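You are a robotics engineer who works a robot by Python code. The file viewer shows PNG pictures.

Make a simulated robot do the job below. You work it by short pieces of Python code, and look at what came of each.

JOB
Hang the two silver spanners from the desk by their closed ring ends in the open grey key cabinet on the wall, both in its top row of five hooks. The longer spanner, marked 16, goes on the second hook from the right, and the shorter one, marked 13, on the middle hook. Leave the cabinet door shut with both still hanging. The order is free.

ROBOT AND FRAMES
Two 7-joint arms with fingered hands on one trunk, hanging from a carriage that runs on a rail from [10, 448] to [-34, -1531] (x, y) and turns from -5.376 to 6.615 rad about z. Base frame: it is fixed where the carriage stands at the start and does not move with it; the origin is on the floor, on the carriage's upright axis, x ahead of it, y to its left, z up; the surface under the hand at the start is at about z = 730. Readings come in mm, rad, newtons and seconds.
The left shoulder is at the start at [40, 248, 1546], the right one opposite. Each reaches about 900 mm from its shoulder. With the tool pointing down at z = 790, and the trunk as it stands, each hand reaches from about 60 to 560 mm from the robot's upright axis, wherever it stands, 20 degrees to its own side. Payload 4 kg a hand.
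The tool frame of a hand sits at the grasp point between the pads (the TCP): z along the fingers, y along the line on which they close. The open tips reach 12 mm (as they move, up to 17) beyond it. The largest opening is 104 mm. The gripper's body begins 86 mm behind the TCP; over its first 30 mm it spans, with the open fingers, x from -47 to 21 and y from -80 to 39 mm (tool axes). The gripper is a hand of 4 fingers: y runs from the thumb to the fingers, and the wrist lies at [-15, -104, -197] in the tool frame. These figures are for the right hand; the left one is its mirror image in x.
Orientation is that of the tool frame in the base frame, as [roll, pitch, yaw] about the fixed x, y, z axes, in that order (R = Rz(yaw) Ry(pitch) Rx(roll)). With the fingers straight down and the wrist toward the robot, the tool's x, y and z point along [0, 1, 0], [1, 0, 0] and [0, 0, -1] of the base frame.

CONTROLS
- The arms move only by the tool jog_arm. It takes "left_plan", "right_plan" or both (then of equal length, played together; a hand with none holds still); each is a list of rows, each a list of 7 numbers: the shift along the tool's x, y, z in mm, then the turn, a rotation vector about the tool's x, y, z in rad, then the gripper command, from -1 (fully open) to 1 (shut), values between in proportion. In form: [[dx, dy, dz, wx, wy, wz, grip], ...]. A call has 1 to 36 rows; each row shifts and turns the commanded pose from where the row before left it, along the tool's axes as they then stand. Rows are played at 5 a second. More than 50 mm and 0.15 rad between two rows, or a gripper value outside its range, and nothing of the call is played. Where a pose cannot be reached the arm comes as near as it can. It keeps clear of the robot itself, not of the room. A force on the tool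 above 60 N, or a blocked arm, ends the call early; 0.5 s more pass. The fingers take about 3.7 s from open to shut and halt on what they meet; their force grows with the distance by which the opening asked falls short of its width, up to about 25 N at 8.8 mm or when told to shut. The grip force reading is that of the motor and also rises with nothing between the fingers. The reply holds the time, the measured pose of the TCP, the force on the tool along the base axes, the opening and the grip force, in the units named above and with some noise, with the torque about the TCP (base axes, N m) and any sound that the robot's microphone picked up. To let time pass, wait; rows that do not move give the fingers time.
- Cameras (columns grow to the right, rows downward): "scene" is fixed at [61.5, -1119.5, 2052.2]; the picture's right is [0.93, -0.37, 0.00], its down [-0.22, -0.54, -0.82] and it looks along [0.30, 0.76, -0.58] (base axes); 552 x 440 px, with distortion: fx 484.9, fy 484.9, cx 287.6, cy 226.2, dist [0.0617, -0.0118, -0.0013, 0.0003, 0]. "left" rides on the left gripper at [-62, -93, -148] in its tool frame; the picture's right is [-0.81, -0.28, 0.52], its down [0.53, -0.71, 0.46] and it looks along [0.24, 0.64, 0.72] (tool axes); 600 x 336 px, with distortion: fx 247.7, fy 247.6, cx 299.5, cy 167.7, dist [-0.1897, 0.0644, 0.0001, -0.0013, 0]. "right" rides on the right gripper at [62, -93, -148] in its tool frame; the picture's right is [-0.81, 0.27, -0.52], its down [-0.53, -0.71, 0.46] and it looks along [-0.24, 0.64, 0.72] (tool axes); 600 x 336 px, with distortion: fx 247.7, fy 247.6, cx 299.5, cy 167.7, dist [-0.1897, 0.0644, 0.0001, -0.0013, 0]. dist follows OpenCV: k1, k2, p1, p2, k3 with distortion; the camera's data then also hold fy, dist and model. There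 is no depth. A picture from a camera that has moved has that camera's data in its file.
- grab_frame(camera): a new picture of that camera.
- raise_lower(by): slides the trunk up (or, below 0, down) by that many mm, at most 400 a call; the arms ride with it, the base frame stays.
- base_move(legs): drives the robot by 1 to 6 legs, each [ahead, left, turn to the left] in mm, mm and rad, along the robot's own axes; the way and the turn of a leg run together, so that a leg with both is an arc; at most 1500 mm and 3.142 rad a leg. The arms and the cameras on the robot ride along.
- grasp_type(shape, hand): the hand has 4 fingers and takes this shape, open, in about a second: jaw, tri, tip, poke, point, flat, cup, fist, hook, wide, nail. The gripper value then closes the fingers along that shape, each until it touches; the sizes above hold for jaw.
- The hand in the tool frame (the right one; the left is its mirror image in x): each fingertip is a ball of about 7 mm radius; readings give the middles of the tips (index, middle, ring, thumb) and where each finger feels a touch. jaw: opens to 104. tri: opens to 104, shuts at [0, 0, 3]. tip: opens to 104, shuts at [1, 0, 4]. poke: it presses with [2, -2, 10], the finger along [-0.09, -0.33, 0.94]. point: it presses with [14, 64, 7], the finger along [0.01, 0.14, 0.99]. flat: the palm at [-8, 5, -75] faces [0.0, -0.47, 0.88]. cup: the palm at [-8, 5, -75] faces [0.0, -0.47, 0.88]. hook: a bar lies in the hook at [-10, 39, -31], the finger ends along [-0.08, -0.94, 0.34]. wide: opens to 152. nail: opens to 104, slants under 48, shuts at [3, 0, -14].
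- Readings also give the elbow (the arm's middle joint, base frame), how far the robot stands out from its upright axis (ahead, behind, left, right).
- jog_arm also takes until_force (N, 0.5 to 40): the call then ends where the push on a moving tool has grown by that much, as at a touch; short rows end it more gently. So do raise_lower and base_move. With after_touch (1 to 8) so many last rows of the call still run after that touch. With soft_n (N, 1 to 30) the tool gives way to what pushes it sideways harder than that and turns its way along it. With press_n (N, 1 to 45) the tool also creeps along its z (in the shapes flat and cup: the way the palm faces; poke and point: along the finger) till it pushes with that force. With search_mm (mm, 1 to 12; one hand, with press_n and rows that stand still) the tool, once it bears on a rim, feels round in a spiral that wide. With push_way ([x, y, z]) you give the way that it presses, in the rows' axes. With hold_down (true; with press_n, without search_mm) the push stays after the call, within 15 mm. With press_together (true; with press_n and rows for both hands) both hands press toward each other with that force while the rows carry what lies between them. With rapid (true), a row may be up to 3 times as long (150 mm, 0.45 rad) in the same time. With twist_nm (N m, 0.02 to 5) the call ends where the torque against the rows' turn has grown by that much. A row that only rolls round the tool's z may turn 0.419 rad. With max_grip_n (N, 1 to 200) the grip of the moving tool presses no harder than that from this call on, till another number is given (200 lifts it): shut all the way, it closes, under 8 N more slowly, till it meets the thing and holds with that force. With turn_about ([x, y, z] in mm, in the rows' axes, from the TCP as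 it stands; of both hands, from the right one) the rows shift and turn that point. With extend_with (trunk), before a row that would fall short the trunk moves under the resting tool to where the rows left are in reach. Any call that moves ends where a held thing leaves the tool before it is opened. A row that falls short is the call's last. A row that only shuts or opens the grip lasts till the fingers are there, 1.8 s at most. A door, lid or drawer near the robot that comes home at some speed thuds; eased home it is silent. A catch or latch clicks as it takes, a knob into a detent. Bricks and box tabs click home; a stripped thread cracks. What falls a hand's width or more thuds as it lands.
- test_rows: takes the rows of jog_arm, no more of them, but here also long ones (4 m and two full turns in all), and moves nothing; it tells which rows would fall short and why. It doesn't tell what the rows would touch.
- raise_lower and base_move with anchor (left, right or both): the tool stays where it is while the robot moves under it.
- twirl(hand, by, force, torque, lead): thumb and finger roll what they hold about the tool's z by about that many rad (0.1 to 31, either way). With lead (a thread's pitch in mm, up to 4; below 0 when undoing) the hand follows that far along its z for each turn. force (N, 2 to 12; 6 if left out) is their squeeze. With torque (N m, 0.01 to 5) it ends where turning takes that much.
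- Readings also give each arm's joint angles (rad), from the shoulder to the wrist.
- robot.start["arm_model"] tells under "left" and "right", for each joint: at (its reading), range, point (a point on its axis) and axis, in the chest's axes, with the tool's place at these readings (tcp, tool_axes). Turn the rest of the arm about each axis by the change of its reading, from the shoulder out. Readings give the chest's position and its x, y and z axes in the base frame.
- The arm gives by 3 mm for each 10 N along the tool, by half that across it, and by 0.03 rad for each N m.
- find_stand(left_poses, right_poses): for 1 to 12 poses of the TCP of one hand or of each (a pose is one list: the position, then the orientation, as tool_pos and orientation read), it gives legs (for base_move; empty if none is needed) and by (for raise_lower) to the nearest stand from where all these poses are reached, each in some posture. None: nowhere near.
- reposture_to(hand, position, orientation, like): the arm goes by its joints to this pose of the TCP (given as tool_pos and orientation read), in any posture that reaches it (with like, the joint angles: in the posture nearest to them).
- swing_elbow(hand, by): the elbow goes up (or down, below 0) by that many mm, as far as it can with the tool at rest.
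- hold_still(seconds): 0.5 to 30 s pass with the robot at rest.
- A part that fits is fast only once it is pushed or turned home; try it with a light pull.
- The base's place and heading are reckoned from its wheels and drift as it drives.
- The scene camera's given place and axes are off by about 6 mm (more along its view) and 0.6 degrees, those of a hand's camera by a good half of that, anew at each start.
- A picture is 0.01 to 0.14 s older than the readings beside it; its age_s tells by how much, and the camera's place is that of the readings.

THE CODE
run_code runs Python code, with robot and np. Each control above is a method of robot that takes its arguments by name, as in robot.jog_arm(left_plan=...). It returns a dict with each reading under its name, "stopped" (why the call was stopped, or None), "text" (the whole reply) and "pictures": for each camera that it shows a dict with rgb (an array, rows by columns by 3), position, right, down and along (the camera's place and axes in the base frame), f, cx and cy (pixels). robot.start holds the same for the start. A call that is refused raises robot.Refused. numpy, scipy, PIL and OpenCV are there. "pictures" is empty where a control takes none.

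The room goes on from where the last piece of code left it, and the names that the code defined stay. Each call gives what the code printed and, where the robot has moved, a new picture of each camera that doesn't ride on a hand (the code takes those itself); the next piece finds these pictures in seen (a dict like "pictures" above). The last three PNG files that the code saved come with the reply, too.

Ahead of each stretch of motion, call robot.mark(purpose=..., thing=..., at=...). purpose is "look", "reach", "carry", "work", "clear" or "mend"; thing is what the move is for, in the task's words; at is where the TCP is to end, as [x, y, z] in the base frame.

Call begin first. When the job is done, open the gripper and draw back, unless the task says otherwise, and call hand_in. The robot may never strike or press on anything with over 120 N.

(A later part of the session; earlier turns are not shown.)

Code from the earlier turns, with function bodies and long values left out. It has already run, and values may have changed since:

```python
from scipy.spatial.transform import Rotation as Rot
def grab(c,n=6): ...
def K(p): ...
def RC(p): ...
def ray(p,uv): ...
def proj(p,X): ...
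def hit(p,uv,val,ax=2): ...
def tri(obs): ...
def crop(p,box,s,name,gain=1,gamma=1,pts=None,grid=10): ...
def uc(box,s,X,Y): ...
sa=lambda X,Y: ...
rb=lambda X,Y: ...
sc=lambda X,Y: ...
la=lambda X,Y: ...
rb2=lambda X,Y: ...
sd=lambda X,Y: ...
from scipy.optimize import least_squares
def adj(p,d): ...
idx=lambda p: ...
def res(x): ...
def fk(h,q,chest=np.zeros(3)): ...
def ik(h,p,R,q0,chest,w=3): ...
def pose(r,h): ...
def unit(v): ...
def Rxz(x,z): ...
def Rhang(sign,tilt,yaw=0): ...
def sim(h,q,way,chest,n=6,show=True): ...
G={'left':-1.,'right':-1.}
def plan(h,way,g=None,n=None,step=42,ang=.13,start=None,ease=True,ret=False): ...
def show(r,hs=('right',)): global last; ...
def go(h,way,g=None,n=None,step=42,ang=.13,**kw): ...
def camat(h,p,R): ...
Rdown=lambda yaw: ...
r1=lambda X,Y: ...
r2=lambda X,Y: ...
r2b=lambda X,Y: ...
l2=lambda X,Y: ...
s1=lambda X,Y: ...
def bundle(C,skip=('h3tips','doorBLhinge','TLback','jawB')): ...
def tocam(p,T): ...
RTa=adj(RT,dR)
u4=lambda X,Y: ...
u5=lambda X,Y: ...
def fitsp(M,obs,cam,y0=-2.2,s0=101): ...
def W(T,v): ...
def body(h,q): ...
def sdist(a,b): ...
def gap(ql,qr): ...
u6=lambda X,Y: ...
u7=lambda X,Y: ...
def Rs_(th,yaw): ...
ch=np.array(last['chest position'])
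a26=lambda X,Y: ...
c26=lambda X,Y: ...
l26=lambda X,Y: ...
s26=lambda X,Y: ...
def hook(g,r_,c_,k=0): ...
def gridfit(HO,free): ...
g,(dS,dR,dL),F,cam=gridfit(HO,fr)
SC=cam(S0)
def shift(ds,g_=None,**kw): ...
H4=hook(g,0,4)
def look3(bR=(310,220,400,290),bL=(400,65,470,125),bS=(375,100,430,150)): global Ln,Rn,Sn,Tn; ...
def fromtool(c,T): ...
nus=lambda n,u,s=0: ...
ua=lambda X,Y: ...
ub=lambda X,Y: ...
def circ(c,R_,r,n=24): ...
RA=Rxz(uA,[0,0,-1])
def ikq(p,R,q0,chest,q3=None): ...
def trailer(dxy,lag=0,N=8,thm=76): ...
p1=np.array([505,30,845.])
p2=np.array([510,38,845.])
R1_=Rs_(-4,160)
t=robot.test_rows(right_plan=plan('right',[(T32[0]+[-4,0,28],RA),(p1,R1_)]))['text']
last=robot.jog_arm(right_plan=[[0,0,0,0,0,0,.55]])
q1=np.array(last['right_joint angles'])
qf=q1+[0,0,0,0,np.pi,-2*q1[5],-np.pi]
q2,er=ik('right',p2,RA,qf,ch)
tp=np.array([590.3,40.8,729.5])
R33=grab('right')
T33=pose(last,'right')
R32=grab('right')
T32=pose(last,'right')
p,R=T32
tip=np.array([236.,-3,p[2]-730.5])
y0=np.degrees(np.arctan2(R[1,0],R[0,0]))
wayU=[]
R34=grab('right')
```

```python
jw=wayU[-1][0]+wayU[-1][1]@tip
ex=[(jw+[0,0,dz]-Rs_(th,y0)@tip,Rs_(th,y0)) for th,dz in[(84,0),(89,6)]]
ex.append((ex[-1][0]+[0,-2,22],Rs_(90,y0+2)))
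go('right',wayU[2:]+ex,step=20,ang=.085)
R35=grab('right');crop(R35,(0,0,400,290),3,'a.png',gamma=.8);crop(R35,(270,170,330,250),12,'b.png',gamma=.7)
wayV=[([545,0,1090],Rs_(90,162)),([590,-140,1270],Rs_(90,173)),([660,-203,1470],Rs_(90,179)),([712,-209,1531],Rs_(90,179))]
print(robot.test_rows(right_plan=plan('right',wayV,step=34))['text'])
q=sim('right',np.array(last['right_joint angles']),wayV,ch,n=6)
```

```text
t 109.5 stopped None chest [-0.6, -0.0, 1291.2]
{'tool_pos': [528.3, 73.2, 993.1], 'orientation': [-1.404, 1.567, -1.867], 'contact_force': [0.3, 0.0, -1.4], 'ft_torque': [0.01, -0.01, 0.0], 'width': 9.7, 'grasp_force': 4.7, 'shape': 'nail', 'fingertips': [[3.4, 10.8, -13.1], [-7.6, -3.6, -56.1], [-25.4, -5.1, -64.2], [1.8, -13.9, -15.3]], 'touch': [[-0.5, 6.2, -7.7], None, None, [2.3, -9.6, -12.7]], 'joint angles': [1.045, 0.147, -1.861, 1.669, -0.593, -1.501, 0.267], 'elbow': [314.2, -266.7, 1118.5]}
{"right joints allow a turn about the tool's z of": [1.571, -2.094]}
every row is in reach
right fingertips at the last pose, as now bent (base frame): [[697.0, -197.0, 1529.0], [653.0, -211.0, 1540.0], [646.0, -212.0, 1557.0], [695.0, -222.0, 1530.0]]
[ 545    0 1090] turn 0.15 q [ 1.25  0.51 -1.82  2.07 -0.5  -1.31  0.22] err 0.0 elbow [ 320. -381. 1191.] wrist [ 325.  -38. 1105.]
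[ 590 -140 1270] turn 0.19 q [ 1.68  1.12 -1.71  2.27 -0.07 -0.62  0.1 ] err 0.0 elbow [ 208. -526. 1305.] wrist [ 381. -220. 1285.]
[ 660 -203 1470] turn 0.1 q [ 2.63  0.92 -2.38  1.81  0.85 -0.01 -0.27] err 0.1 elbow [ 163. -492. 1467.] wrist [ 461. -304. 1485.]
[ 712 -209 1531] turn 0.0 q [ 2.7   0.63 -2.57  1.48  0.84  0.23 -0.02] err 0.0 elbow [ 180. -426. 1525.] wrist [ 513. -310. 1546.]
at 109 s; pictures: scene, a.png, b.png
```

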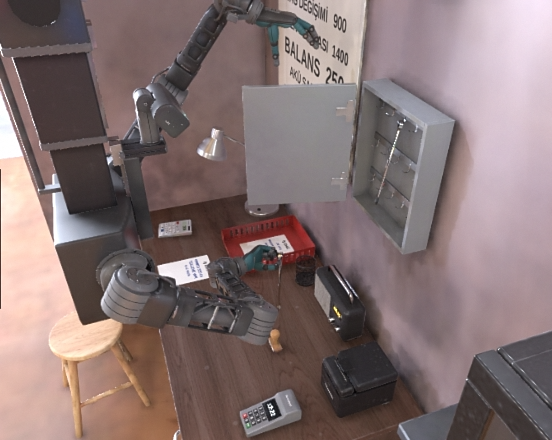

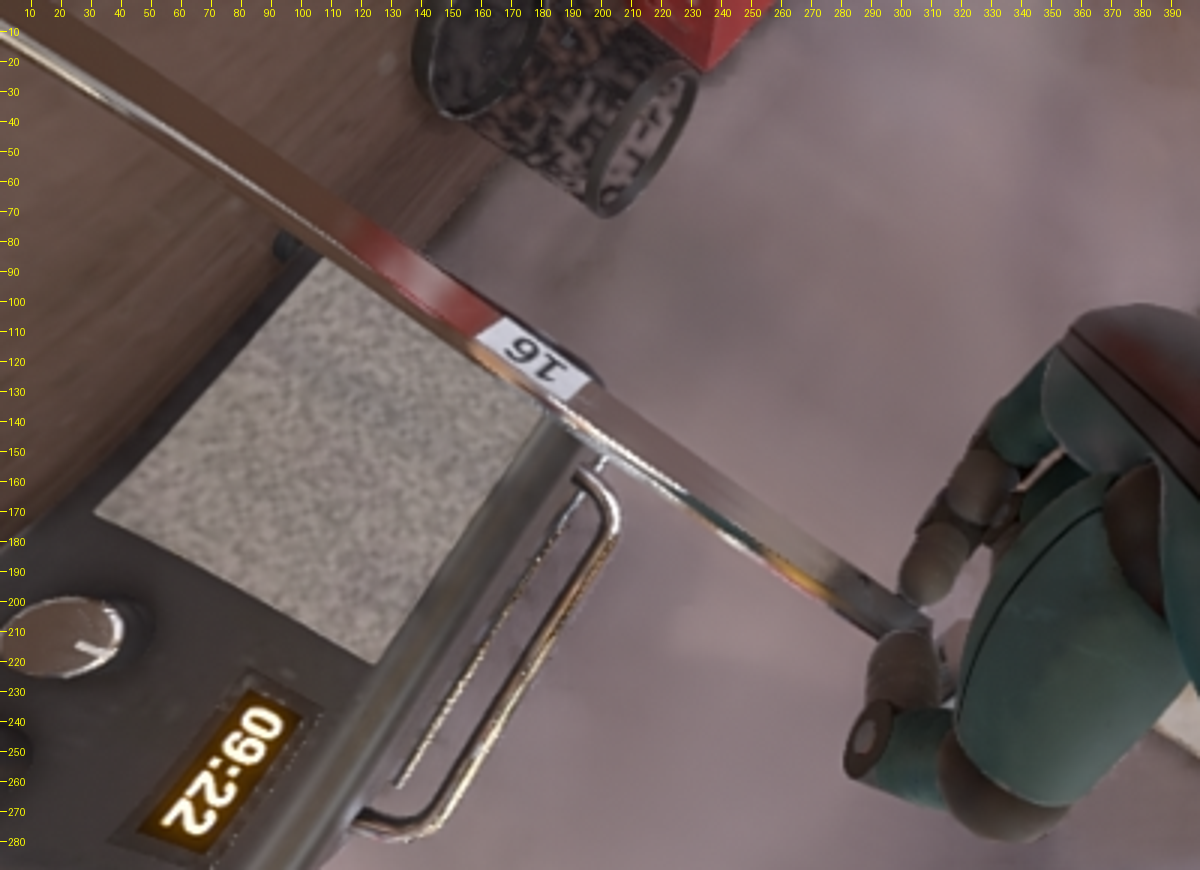

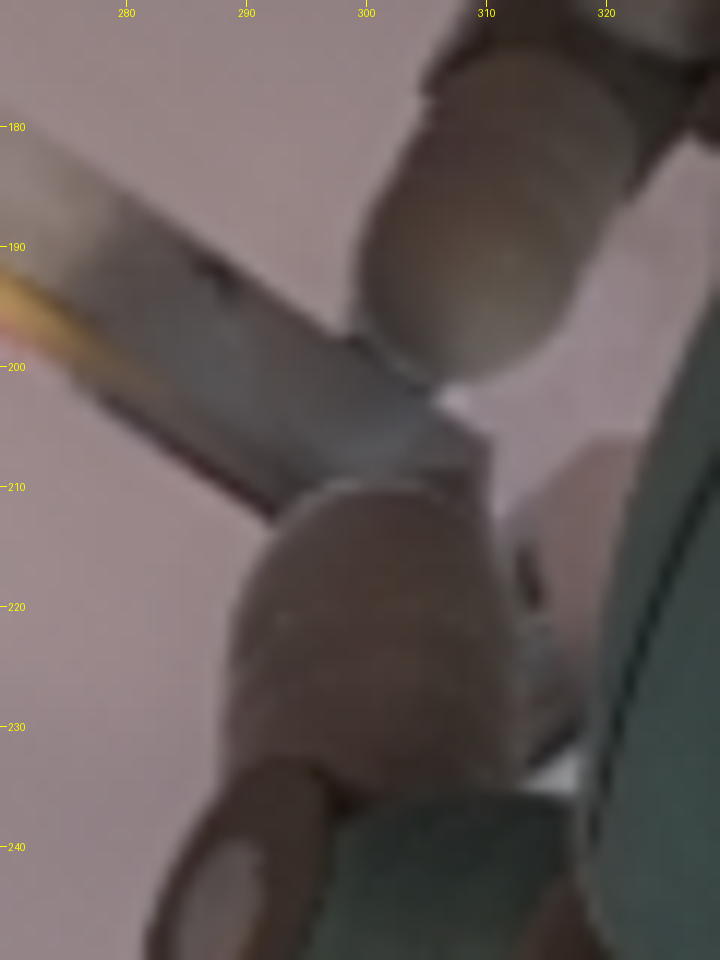

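```python
ua=lambda X,Y:uc((0,0),3,X,Y)
MA={'c1':[135.5,5.6,0],'c2':[135.5,-5.6,0],'c3':[111,-5.6,0],'c4':[111,5.6,0]}
fitsp(MA,dict(c1=u5(213,167),c2=u5(173,210),c3=u5(299,286),c4=u5(333,243)),RTa,y0=0,s0=24)
fitsp(MA,dict(c1=ua(505,317),c2=ua(474,338),c3=ua(568,400),c4=ua(593,380)),RTa,y0=0,s0=24)
for wayV in ([([545,-10,1100],Rs_(90,155)),([590,-150,1290],Rs_(90,158)),([650,-200,1480],Rs_(90,168)),([712,-209,1531],Rs_(90,193))],[([560,-10,1100],Rs_(90,154)),([620,-130,1290],Rs_(90,155)),([650,-160,1510],Rs_(90,165)),([712,-209,1531],Rs_(90,193))]):
    q=sim('right',np.array(last['right_joint angles']),wayV,ch,n=8)
q=ikq(*pose(last,'right'),np.array(last['right_joint angles']),ch,-1.3)[0];print(q,fk('right',q,ch)[2][3]);sim('right',q,wayV,ch,n=8)
```

```text
pinch [  6.6   0.3 -14.9] rot deg [-4.1 -6.   2.7] res [ 1.1  0.5 -1.3 -0.3 -1.5  0.4  1.7 -0.4  0.5 -0.1]
pinch [  5.7   0.3 -15.5] rot deg [14.  -3.2  4.3] res [ 0.5  0.9 -0.8 -1.1 -1.   0.7  1.2 -0.2  0.4  0.5]
[ 545  -10 1100] turn 0.03 q [ 1.23  0.47 -1.77  2.06 -0.46 -1.45  0.16] err 0.0 elbow [ 323. -367. 1183.] wrist [ 322.  -21. 1115.]
[ 590 -150 1290] turn 0.05 q [ 1.59  0.99 -1.54  2.29  0.05 -1.03 -0.03] err 0.0 elbow [ 243. -503. 1295.] wrist [ 368. -173. 1305.]
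[ 650 -200 1480] turn 0.17 q [ 1.99  1.03 -1.5   1.89  0.89 -0.59 -0.62] err 0.0 elbow [ 217. -509. 1371.] wrist [ 435. -261. 1495.]
[ 712 -209 1531] turn 0.44 q [ 1.76  0.83 -1.12  1.31  2.15 -0.69 -2.06] err 0.1 elbow [ 273. -468. 1349.] wrist [ 543. -355. 1546.]
[ 560  -10 1100] turn 0.01 q [ 1.23  0.45 -1.76  2.01 -0.45 -1.43  0.16] err 0.0 elbow [ 325. -363. 1184.] wrist [ 337.  -17. 1115.]
[ 620 -130 1290] turn 0.02 q [ 1.57  0.85 -1.53  2.16  0.04 -1.1  -0.04] err 0.0 elbow [ 276. -472. 1292.] wrist [ 397. -141. 1305.]
[ 650 -160 1510] turn 0.17 q [ 1.96  0.88 -1.4   1.84  0.82 -0.76 -0.56] err 0.0 elbow [ 251. -478. 1384.] wrist [ 432. -210. 1525.]
[ 712 -209 1531] turn 0.49 q [ 1.71  0.81 -1.04  1.31  2.08 -0.72 -2.03] err 0.1 elbow [ 279. -464. 1340.] wrist [ 543. -355. 1546.]
[ 0.48637007  0.15507975 -1.30019036  1.66939409 -1.02074187 -1.12693152 -0.09232657] [ 199.07072508 -268.5129243  1007.21948755]
[ 560  -10 1100] turn 0.01 q [ 0.58  0.38 -1.14  2.01 -0.71 -1.12 -0.32] err 0.0 elbow [ 222. -342. 1037.] wrist [ 337.  -17. 1115.]
[ 620 -130 1290] turn 0.02 q [ 0.9   0.64 -0.81  2.16 -0.02 -1.1  -0.59] err 0.0 elbow [ 267. -423. 1137.] wrist [ 397. -141. 1305.]
[ 650 -160 1510] turn 0.17 q [ 1.39  0.61 -0.65  1.84  0.69 -1.08 -0.98] err 0.0 elbow [ 316. -419. 1265.] wrist [ 432. -210. 1525.]
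[ 712 -209 1531] turn 0.49 q [ 1.42  0.56 -0.43  1.31  1.57 -1.03 -1.93] err 0.0 elbow [ 323. -408. 1275.] wrist [ 543. -355. 1546.]
at 109 s; pictures: none, as the robot has not moved
```

```python
wayV=[([545,-10,1100],Rs_(90,155)),([590,-150,1290],Rs_(90,158)),([650,-200,1480],Rs_(90,168)),([718,-208,1533],Rs_(90,192))]
rows=plan('right',wayV,step=31,ang=.08)
def split(x,f):return [[v*a for v in x[:6]]+[x[6]] for a in f]
rows=split(rows[0],(.35,.65))+split(rows[1],(.45,.55))+rows[2:-1]+split(rows[-1],(.65,.35))
r=show(robot.jog_arm(right_plan=rows))
look3((250,170,350,260),(415,45,500,125),(370,105,435,165))
crop(Rn,(0,0,420,336),3,'a.png',gamma=.8)
```

```text
t 115.6 stopped None chest [-0.8, 0.2, 1291.7]
{'tool_pos': [715.6, -207.8, 1533.7], 'orientation': [-0.078, 1.567, 0.126], 'contact_force': [-0.1, -0.7, -1.3], 'ft_torque': [0.05, -0.01, 0.0], 'width': 9.7, 'grasp_force': 5.1, 'shape': 'nail', 'fingertips': [[3.4, 10.8, -13.1], [-7.6, -3.6, -56.1], [-25.4, -5.1, -64.2], [3.5, -14.0, -14.6]], 'touch': [[-0.6, 6.3, -7.9], None, None, [4.0, -8.7, -12.9]], 'joint angles': [1.813, 0.831, -1.206, 1.306, 2.176, -0.648, -2.053], 'elbow': [270.1, -468.0, 1358.7]}
{"right joints allow a turn about the tool's z of": [5.585, -3.491]}
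at 116 s; pictures: scene, b.png, c.png, a.png
```

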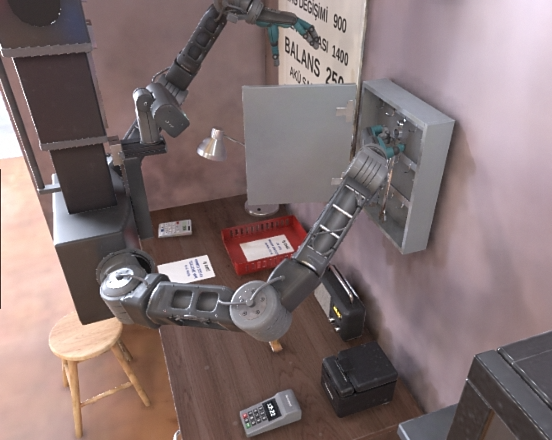

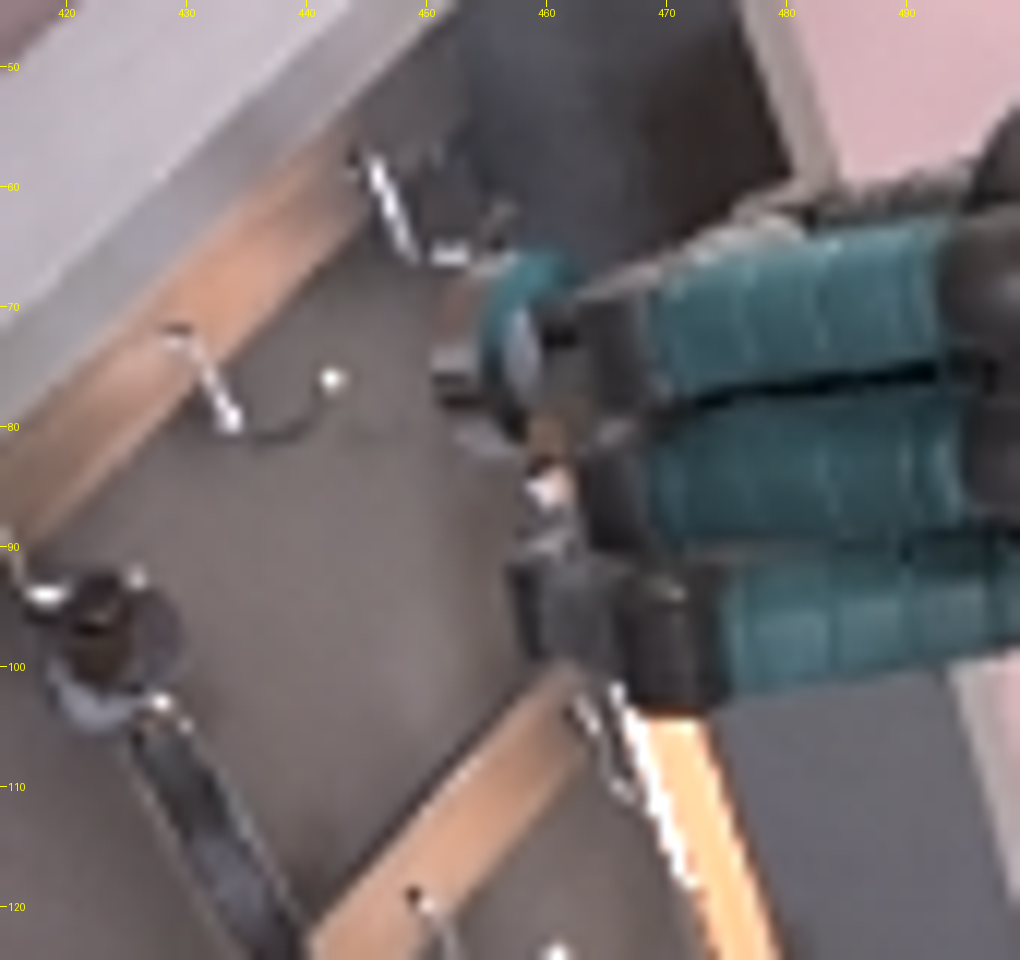

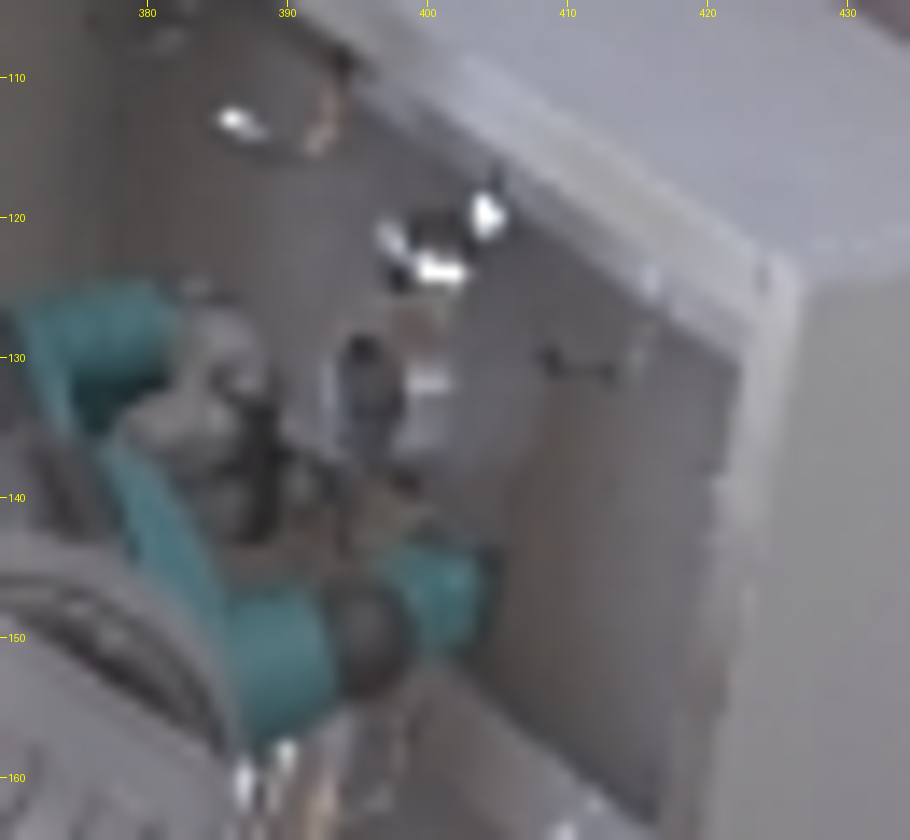

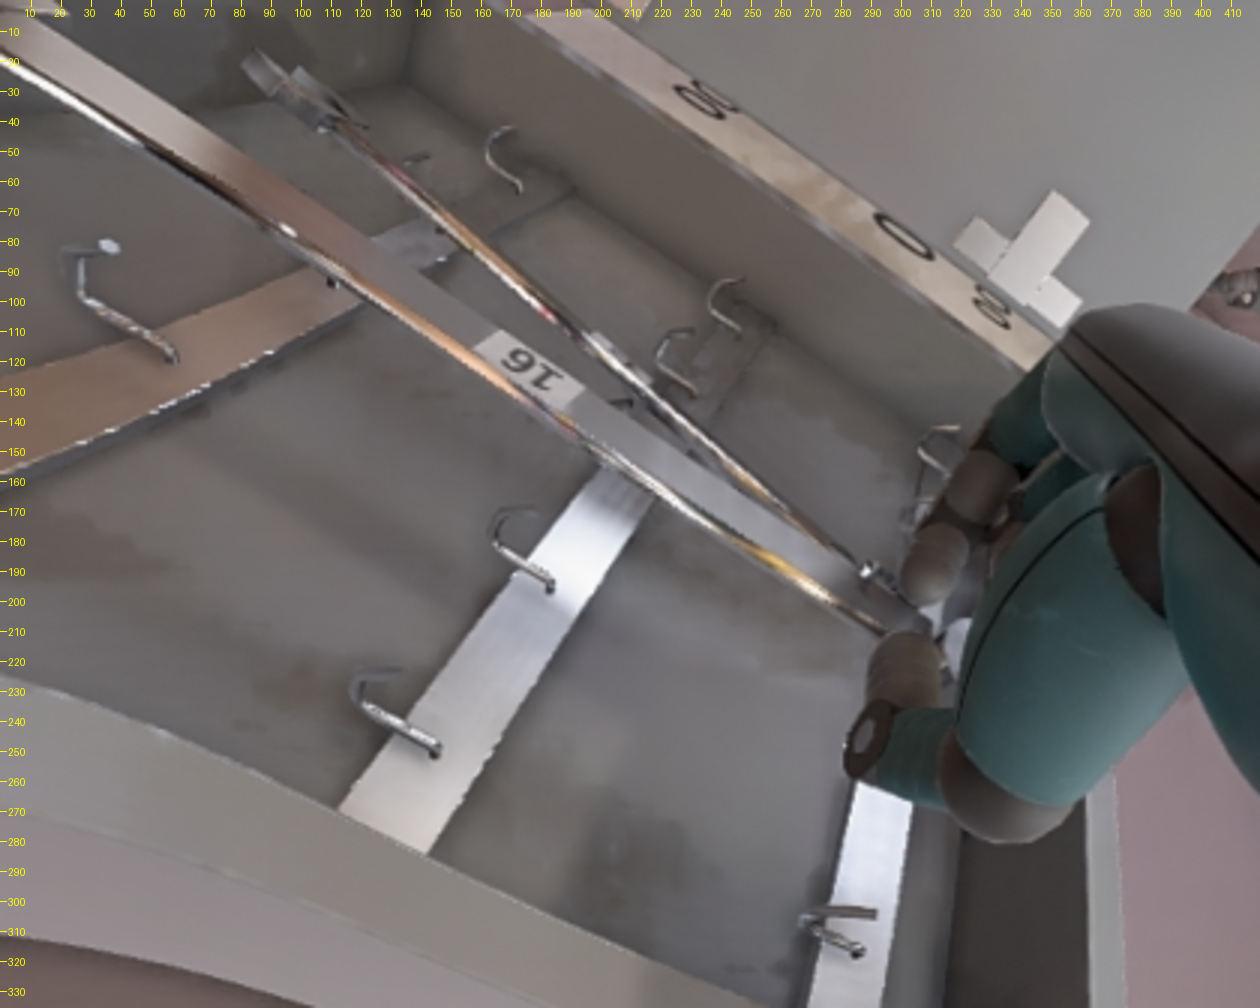

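```python
def register(p,obs,d0):
    f=lambda x:np.r_[np.concatenate([(proj(adj(p,d0+x),hook(g,*k))[0]-uv)/.5 for k,uv in obs]),x/np.array([1.5,1.5,1.5,.003,.003,.003])]
    s=least_squares(f,np.zeros(6),x_scale='jac',loss='soft_l1');print('reg',s.x.round(4),s.fun[:-6].round(1));return adj(p,d0+s.x)
Rc=register(Rn,[((0,5,1),ua(857,951)),((0,5,0),ua(870,913)),((1,5,1),ua(435,751)),((1,5,0),ua(396,670)),((1,4,1),ua(550,587)),((2,4,0),ua(109,246)),((2,4,1),ua(174,358)),((2,1,1),ua(519,190)),((1,1,1),ua(740,332))],dR)
Lc=register(Ln,[((0,4,0),uc((415,45),12,332,379)),((0,3,0),uc((415,45),12,137,579)),((1,4,1),uc((415,45),12,413,895)),((0,5,1),uc((415,45),12,355,160))],dL)
P_,res_=tri([(Lc,uc((415,45),12,547,352)),(SC,uc((370,105),14,368,395))]);print(P_,res_,Tn[1].T@(P_-Tn[0]),H4)
MA['ring']=[0,0,-1];MA['end']=[15,0,0]
o,Rs=fitsp(MA,dict(c1=ua(499,329),c2=ua(471,348),c3=ua(560,407),c4=ua(585,389)),tocam(Rc,Tn),y0=0,s0=24);print(W(Tn,o['ring']),(Tn[1]@Rs).round(2))
def over(P_,yaw,bL=(430,55,480,100),bS=(385,118,425,150)):
    Rr=Rs_(90,180+yaw);pts=np.r_[circ(P_,Rr,14.3),circ(P_,Rr,8.3,16),circ(P_+7*Rr[:,2],Rr,14.3)]
    crop(Ln,bL,20,'a.png',gain=1.7,pts=proj(Lc,pts));crop(Sn,bS,24,'b.png',gain=1.3,pts=proj(SC,pts));crop(Rn,(285,185,345,250),15,'c.png',gamma=.7,pts=proj(Rc,pts))
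over(P_,-8)
```

```text
reg [ 0.9375  0.6315  0.0575  0.0007 -0.0015 -0.0006] [-0.8  0.   0.4 -0.8 -0.2 -0.7  2.5  2.5  0.1 -0.5 -0.6  1.  -1.2 -1.2  1.9  0.   0.4  2.1]
reg [ 0.176   0.4068 -0.1108 -0.0007  0.0008  0.0003] [-0.2  0.2 -0.2  0.   0.5  0.1  0.  -0.2]
[ 704.1 -212.  1554.1] [0.3, 0.3] [-20.44516825  -1.78918837 -12.03511114] [ 739.42539474 -210.10656561 1555.37458931]
pinch [  6.2   0.3 -10.3] rot deg [16.7 -3.4  4.4] res [ 1.1  0.9 -1.3 -1.2 -0.6  0.7  0.9 -0.2  0.5  0.6]
[ 703.37166063 -211.57990542 1551.33538885] [[ 0.05  0.09  1.  ]
 [ 0.09  0.99 -0.09]
 [-1.    0.09  0.04]]
at 116 s; pictures: a.png, b.png, c.png
```

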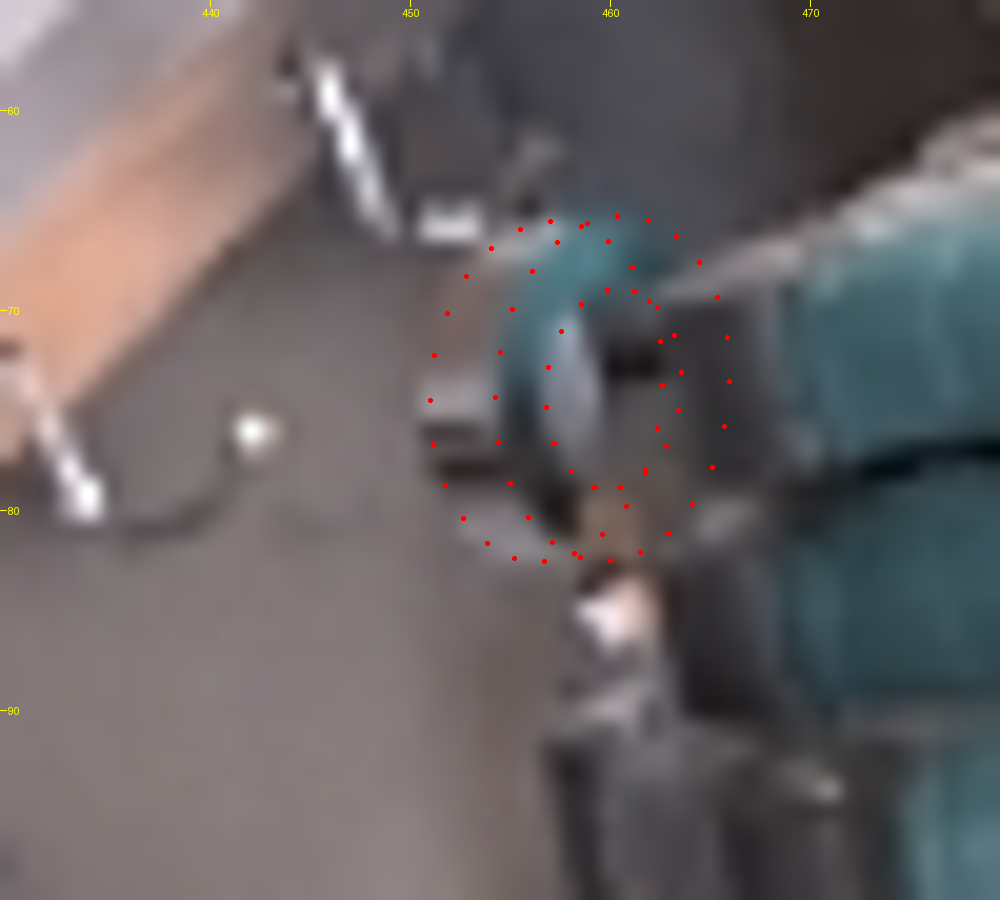

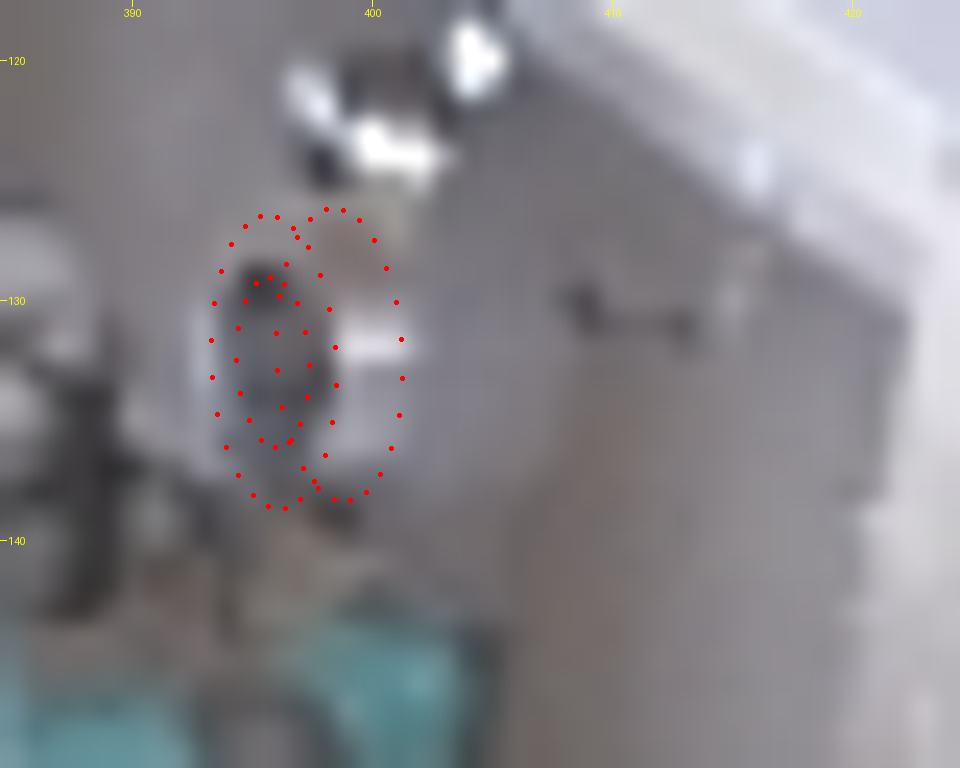

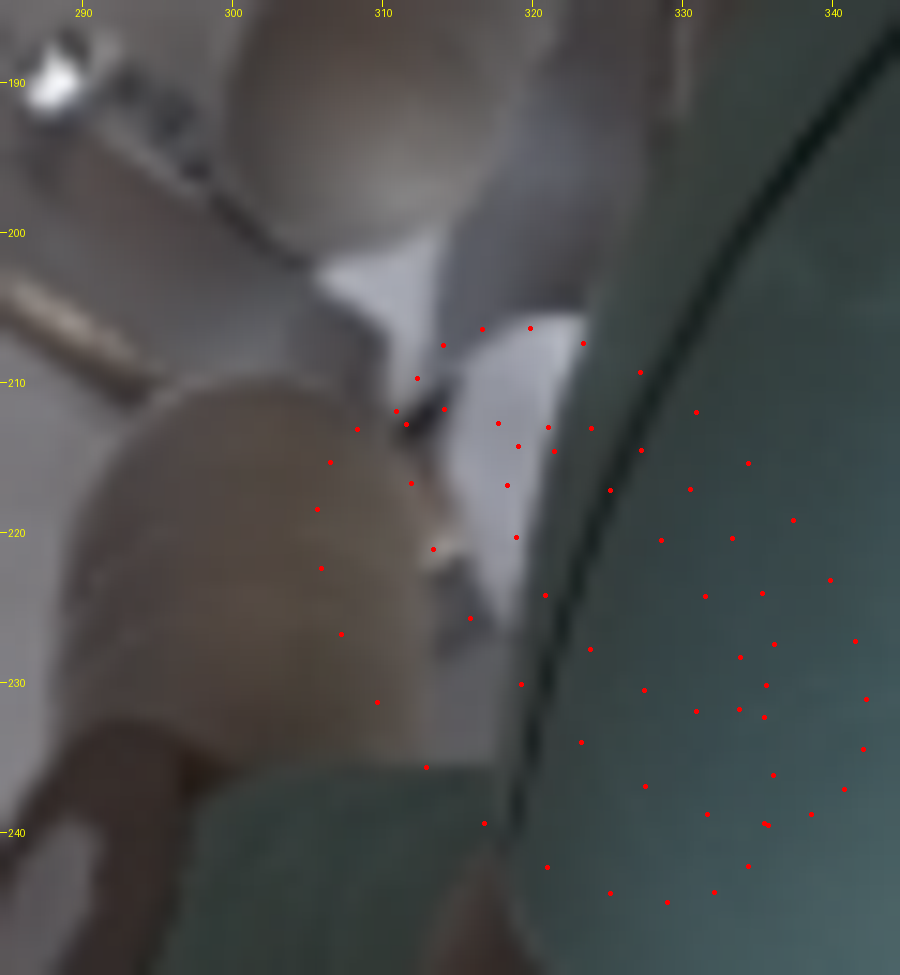

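```python
P_=np.array([704.3,-212,1554.8]);pl=[P_+[1,0,-s] for s in(60,123,180,234,258)]
crop(Ln,(440,60,520,190),8,'a.png',gain=1.7,pts=proj(Lc,pl));crop(Sn,(360,115,425,235),8,'b.png',gain=1.2,pts=proj(SC,pl));crop(Rn,(0,0,340,250),3,'c.png',gamma=.8,pts=proj(Rc,pl[:3]))
print(tri([(Rc,ua(529,368)),(SC,proj(SC,pl[1])[0])]))
```

```text
(array([ 707.4, -206.1, 1429.4]), [1.9, 1.9])
at 116 s; pictures: a.png, b.png, c.png
```

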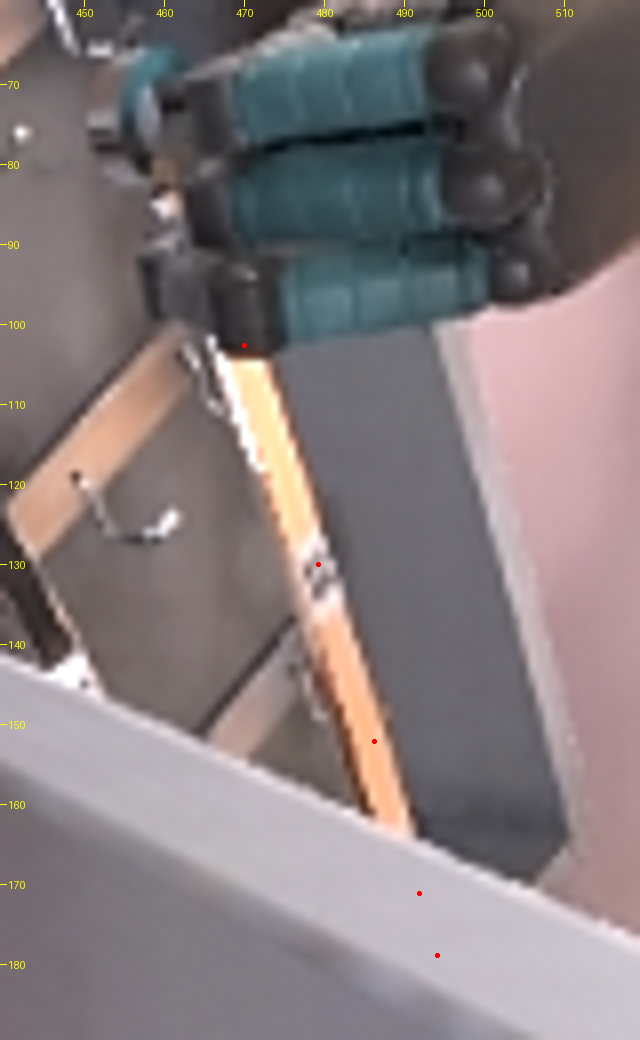

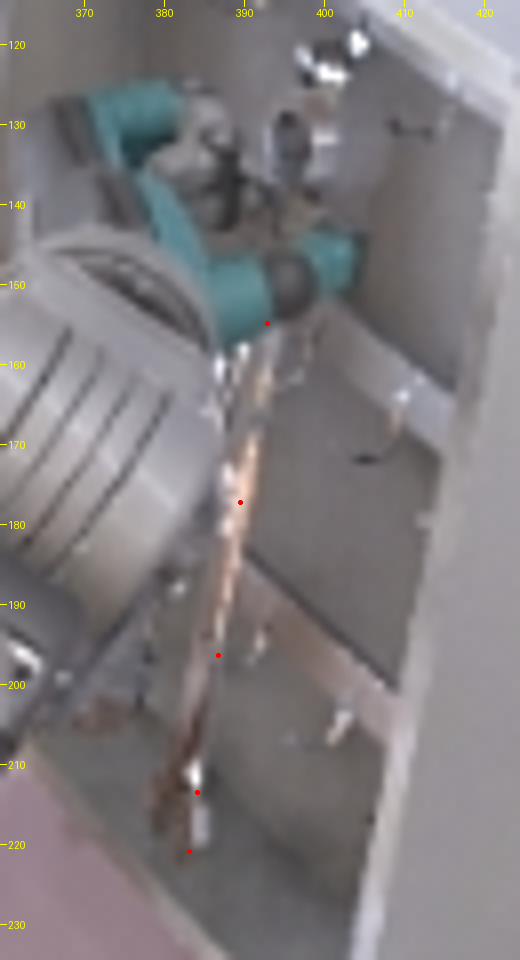

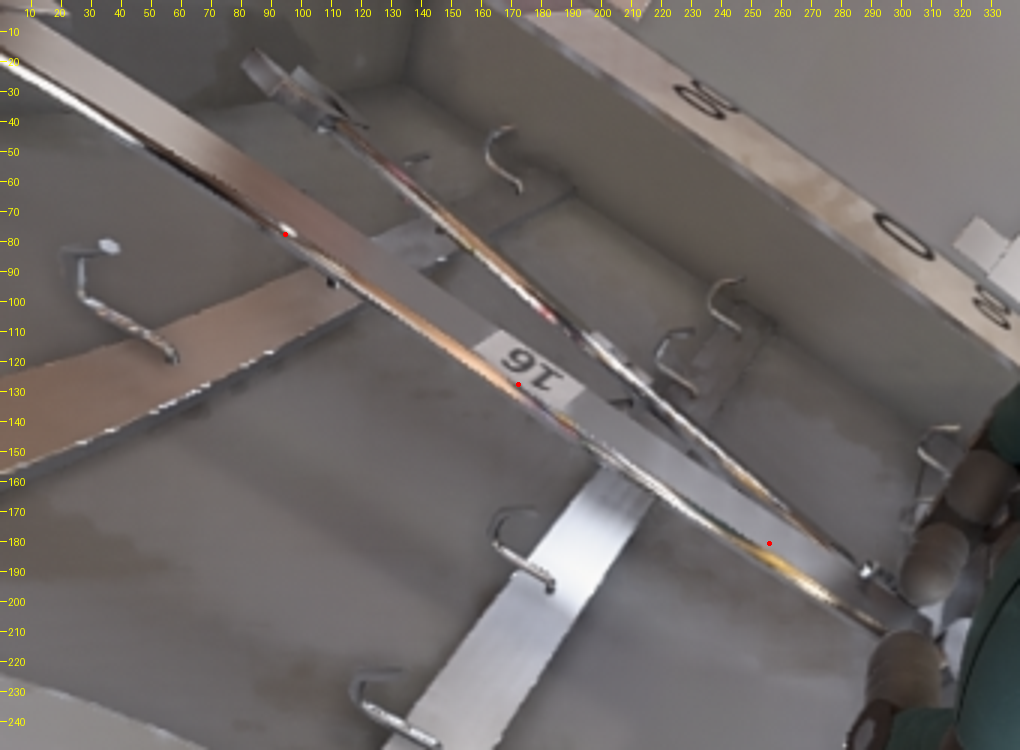

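```python
d=np.array([727,-209.6,1553.8])-P_;P0_=P_.copy();Tp=Tn
shift([d*.2,d*.32,d*.32,d*.16])
look3((250,170,350,260),(420,55,470,100),(385,118,425,150))
P_=W(Tn,Tp[1].T@(P0_-Tp[0]));print(P_);Rc=adj(Rn,dR);over(P_,-6,(420,55,470,100))
```

```text
t 116.7 stopped None chest [-0.7, 0.2, 1291.8]
{'tool_pos': [738.0, -206.0, 1534.3], 'orientation': [0.981, 1.568, 1.184], 'contact_force': [-0.3, -0.2, -0.6], 'ft_torque': [0.0, -0.03, 0.03], 'width': 9.7, 'grasp_force': 5.4, 'shape': 'nail', 'fingertips': [[3.4, 10.8, -13.1], [-7.6, -3.6, -56.1], [-25.4, -5.1, -64.2], [3.5, -14.0, -14.6]], 'touch': [[0.1, 5.5, -7.4], None, None, [3.5, -8.8, -13.1]], 'joint angles': [1.812, 0.764, -1.204, 1.192, 2.213, -0.672, -2.126], 'elbow': [288.2, -453.2, 1358.8]}
{"right joints allow a turn about the tool's z of": [5.934, -3.491]}
[ 726.75307491 -210.23342974 1555.42166539]
at 117 s; pictures: scene, a.png, b.png, c.png
```

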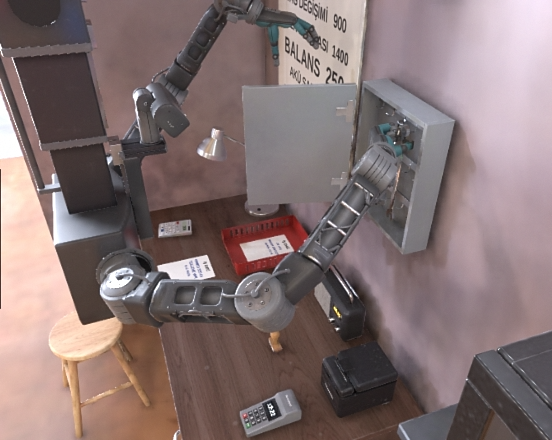

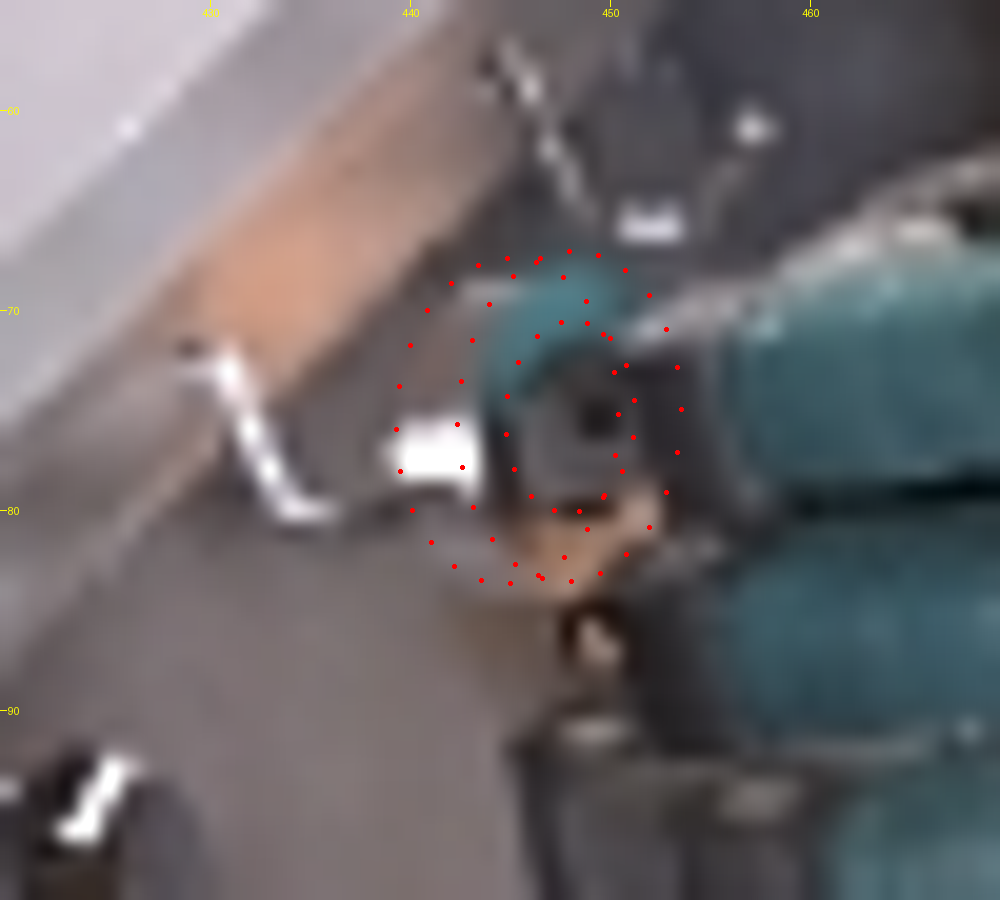

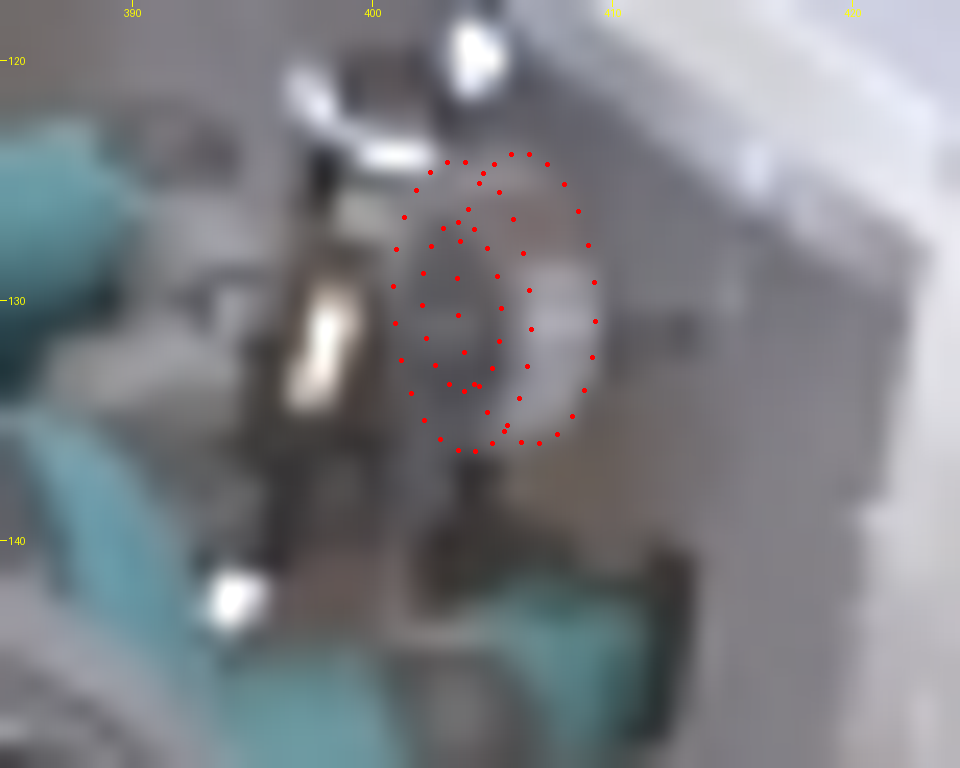

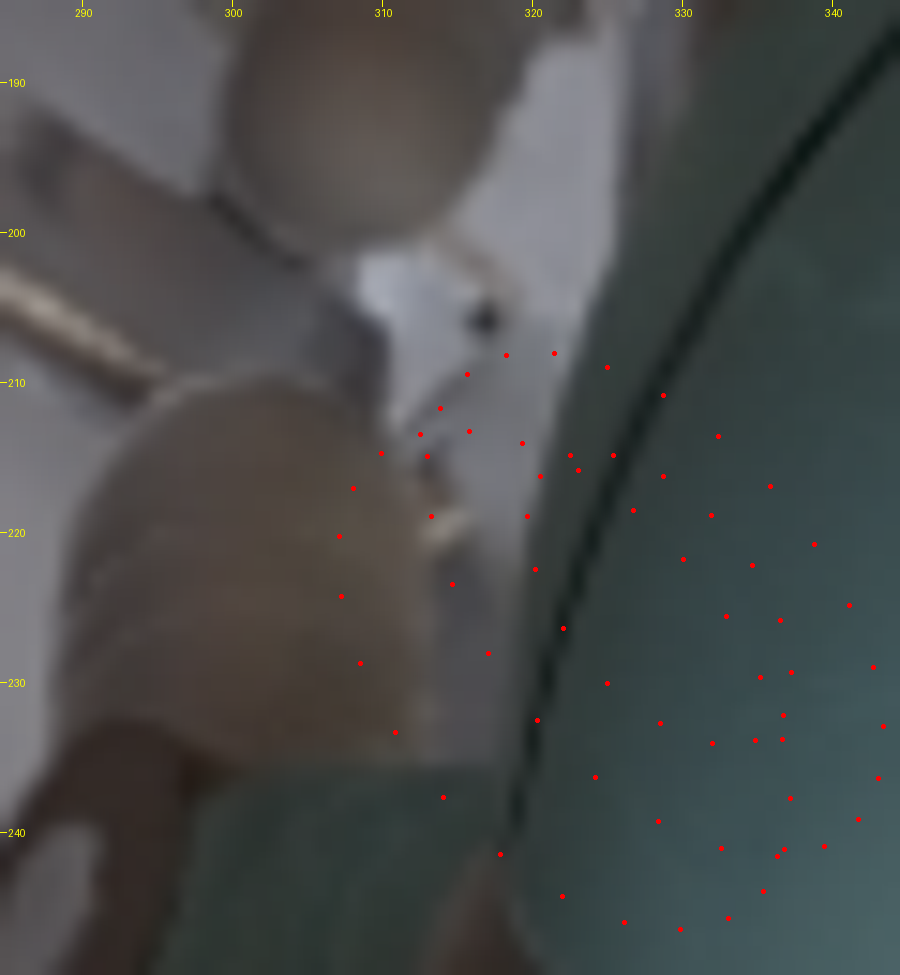

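```python
rt=Tn[1].T@(np.array([726.4,-210.1,1554.2])-Tn[0])
def ringpose(x,y,z,t):
    R=Rot.from_euler('y',t,degrees=True).as_matrix()@Tn[1];return (np.array([x,y,z])-R@rt,R)
go('right',[ringpose(732,-210,1554,0),ringpose(738,-210,1552.5,2),ringpose(743,-210.1,1550.3,4.5),ringpose(747.5,-210.2,1547.5,7)],step=4,ang=.03,until_force=4)
look3((250,170,350,260),(420,55,470,100),(385,118,425,150))
P_=W(Tn,rt);print(P_);Rc=adj(Rn,dR);over(P_,-6,(415,55,465,100),(388,118,428,150));crop(Rn,(0,0,420,336),3,'c.png',gamma=.8)
```

```text
t 118.5 stopped None chest [-0.7, 0.2, 1291.8]
{'tool_pos': [756.4, -206.4, 1525.9], 'orientation': [2.939, 1.449, -3.137], 'contact_force': [-0.7, 0.8, -1.2], 'ft_torque': [-0.04, -0.01, 0.04], 'width': 9.7, 'grasp_force': 5.6, 'shape': 'nail', 'fingertips': [[3.4, 10.8, -13.1], [-7.6, -3.6, -56.1], [-25.4, -5.1, -64.2], [3.5, -14.0, -14.6]], 'touch': [[-0.2, 6.1, -7.6], None, None, [2.0, -8.0, -13.2]], 'joint angles': [1.854, 0.674, -1.225, 1.026, 2.206, -0.791, -2.07], 'elbow': [299.8, -424.9, 1374.8]}
{"right joints allow a turn about the tool's z of": [6.283, -1.92]}
[ 747.34433783 -210.4853501  1547.08218349]
at 119 s; pictures: scene, a.png, b.png, c.png
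```

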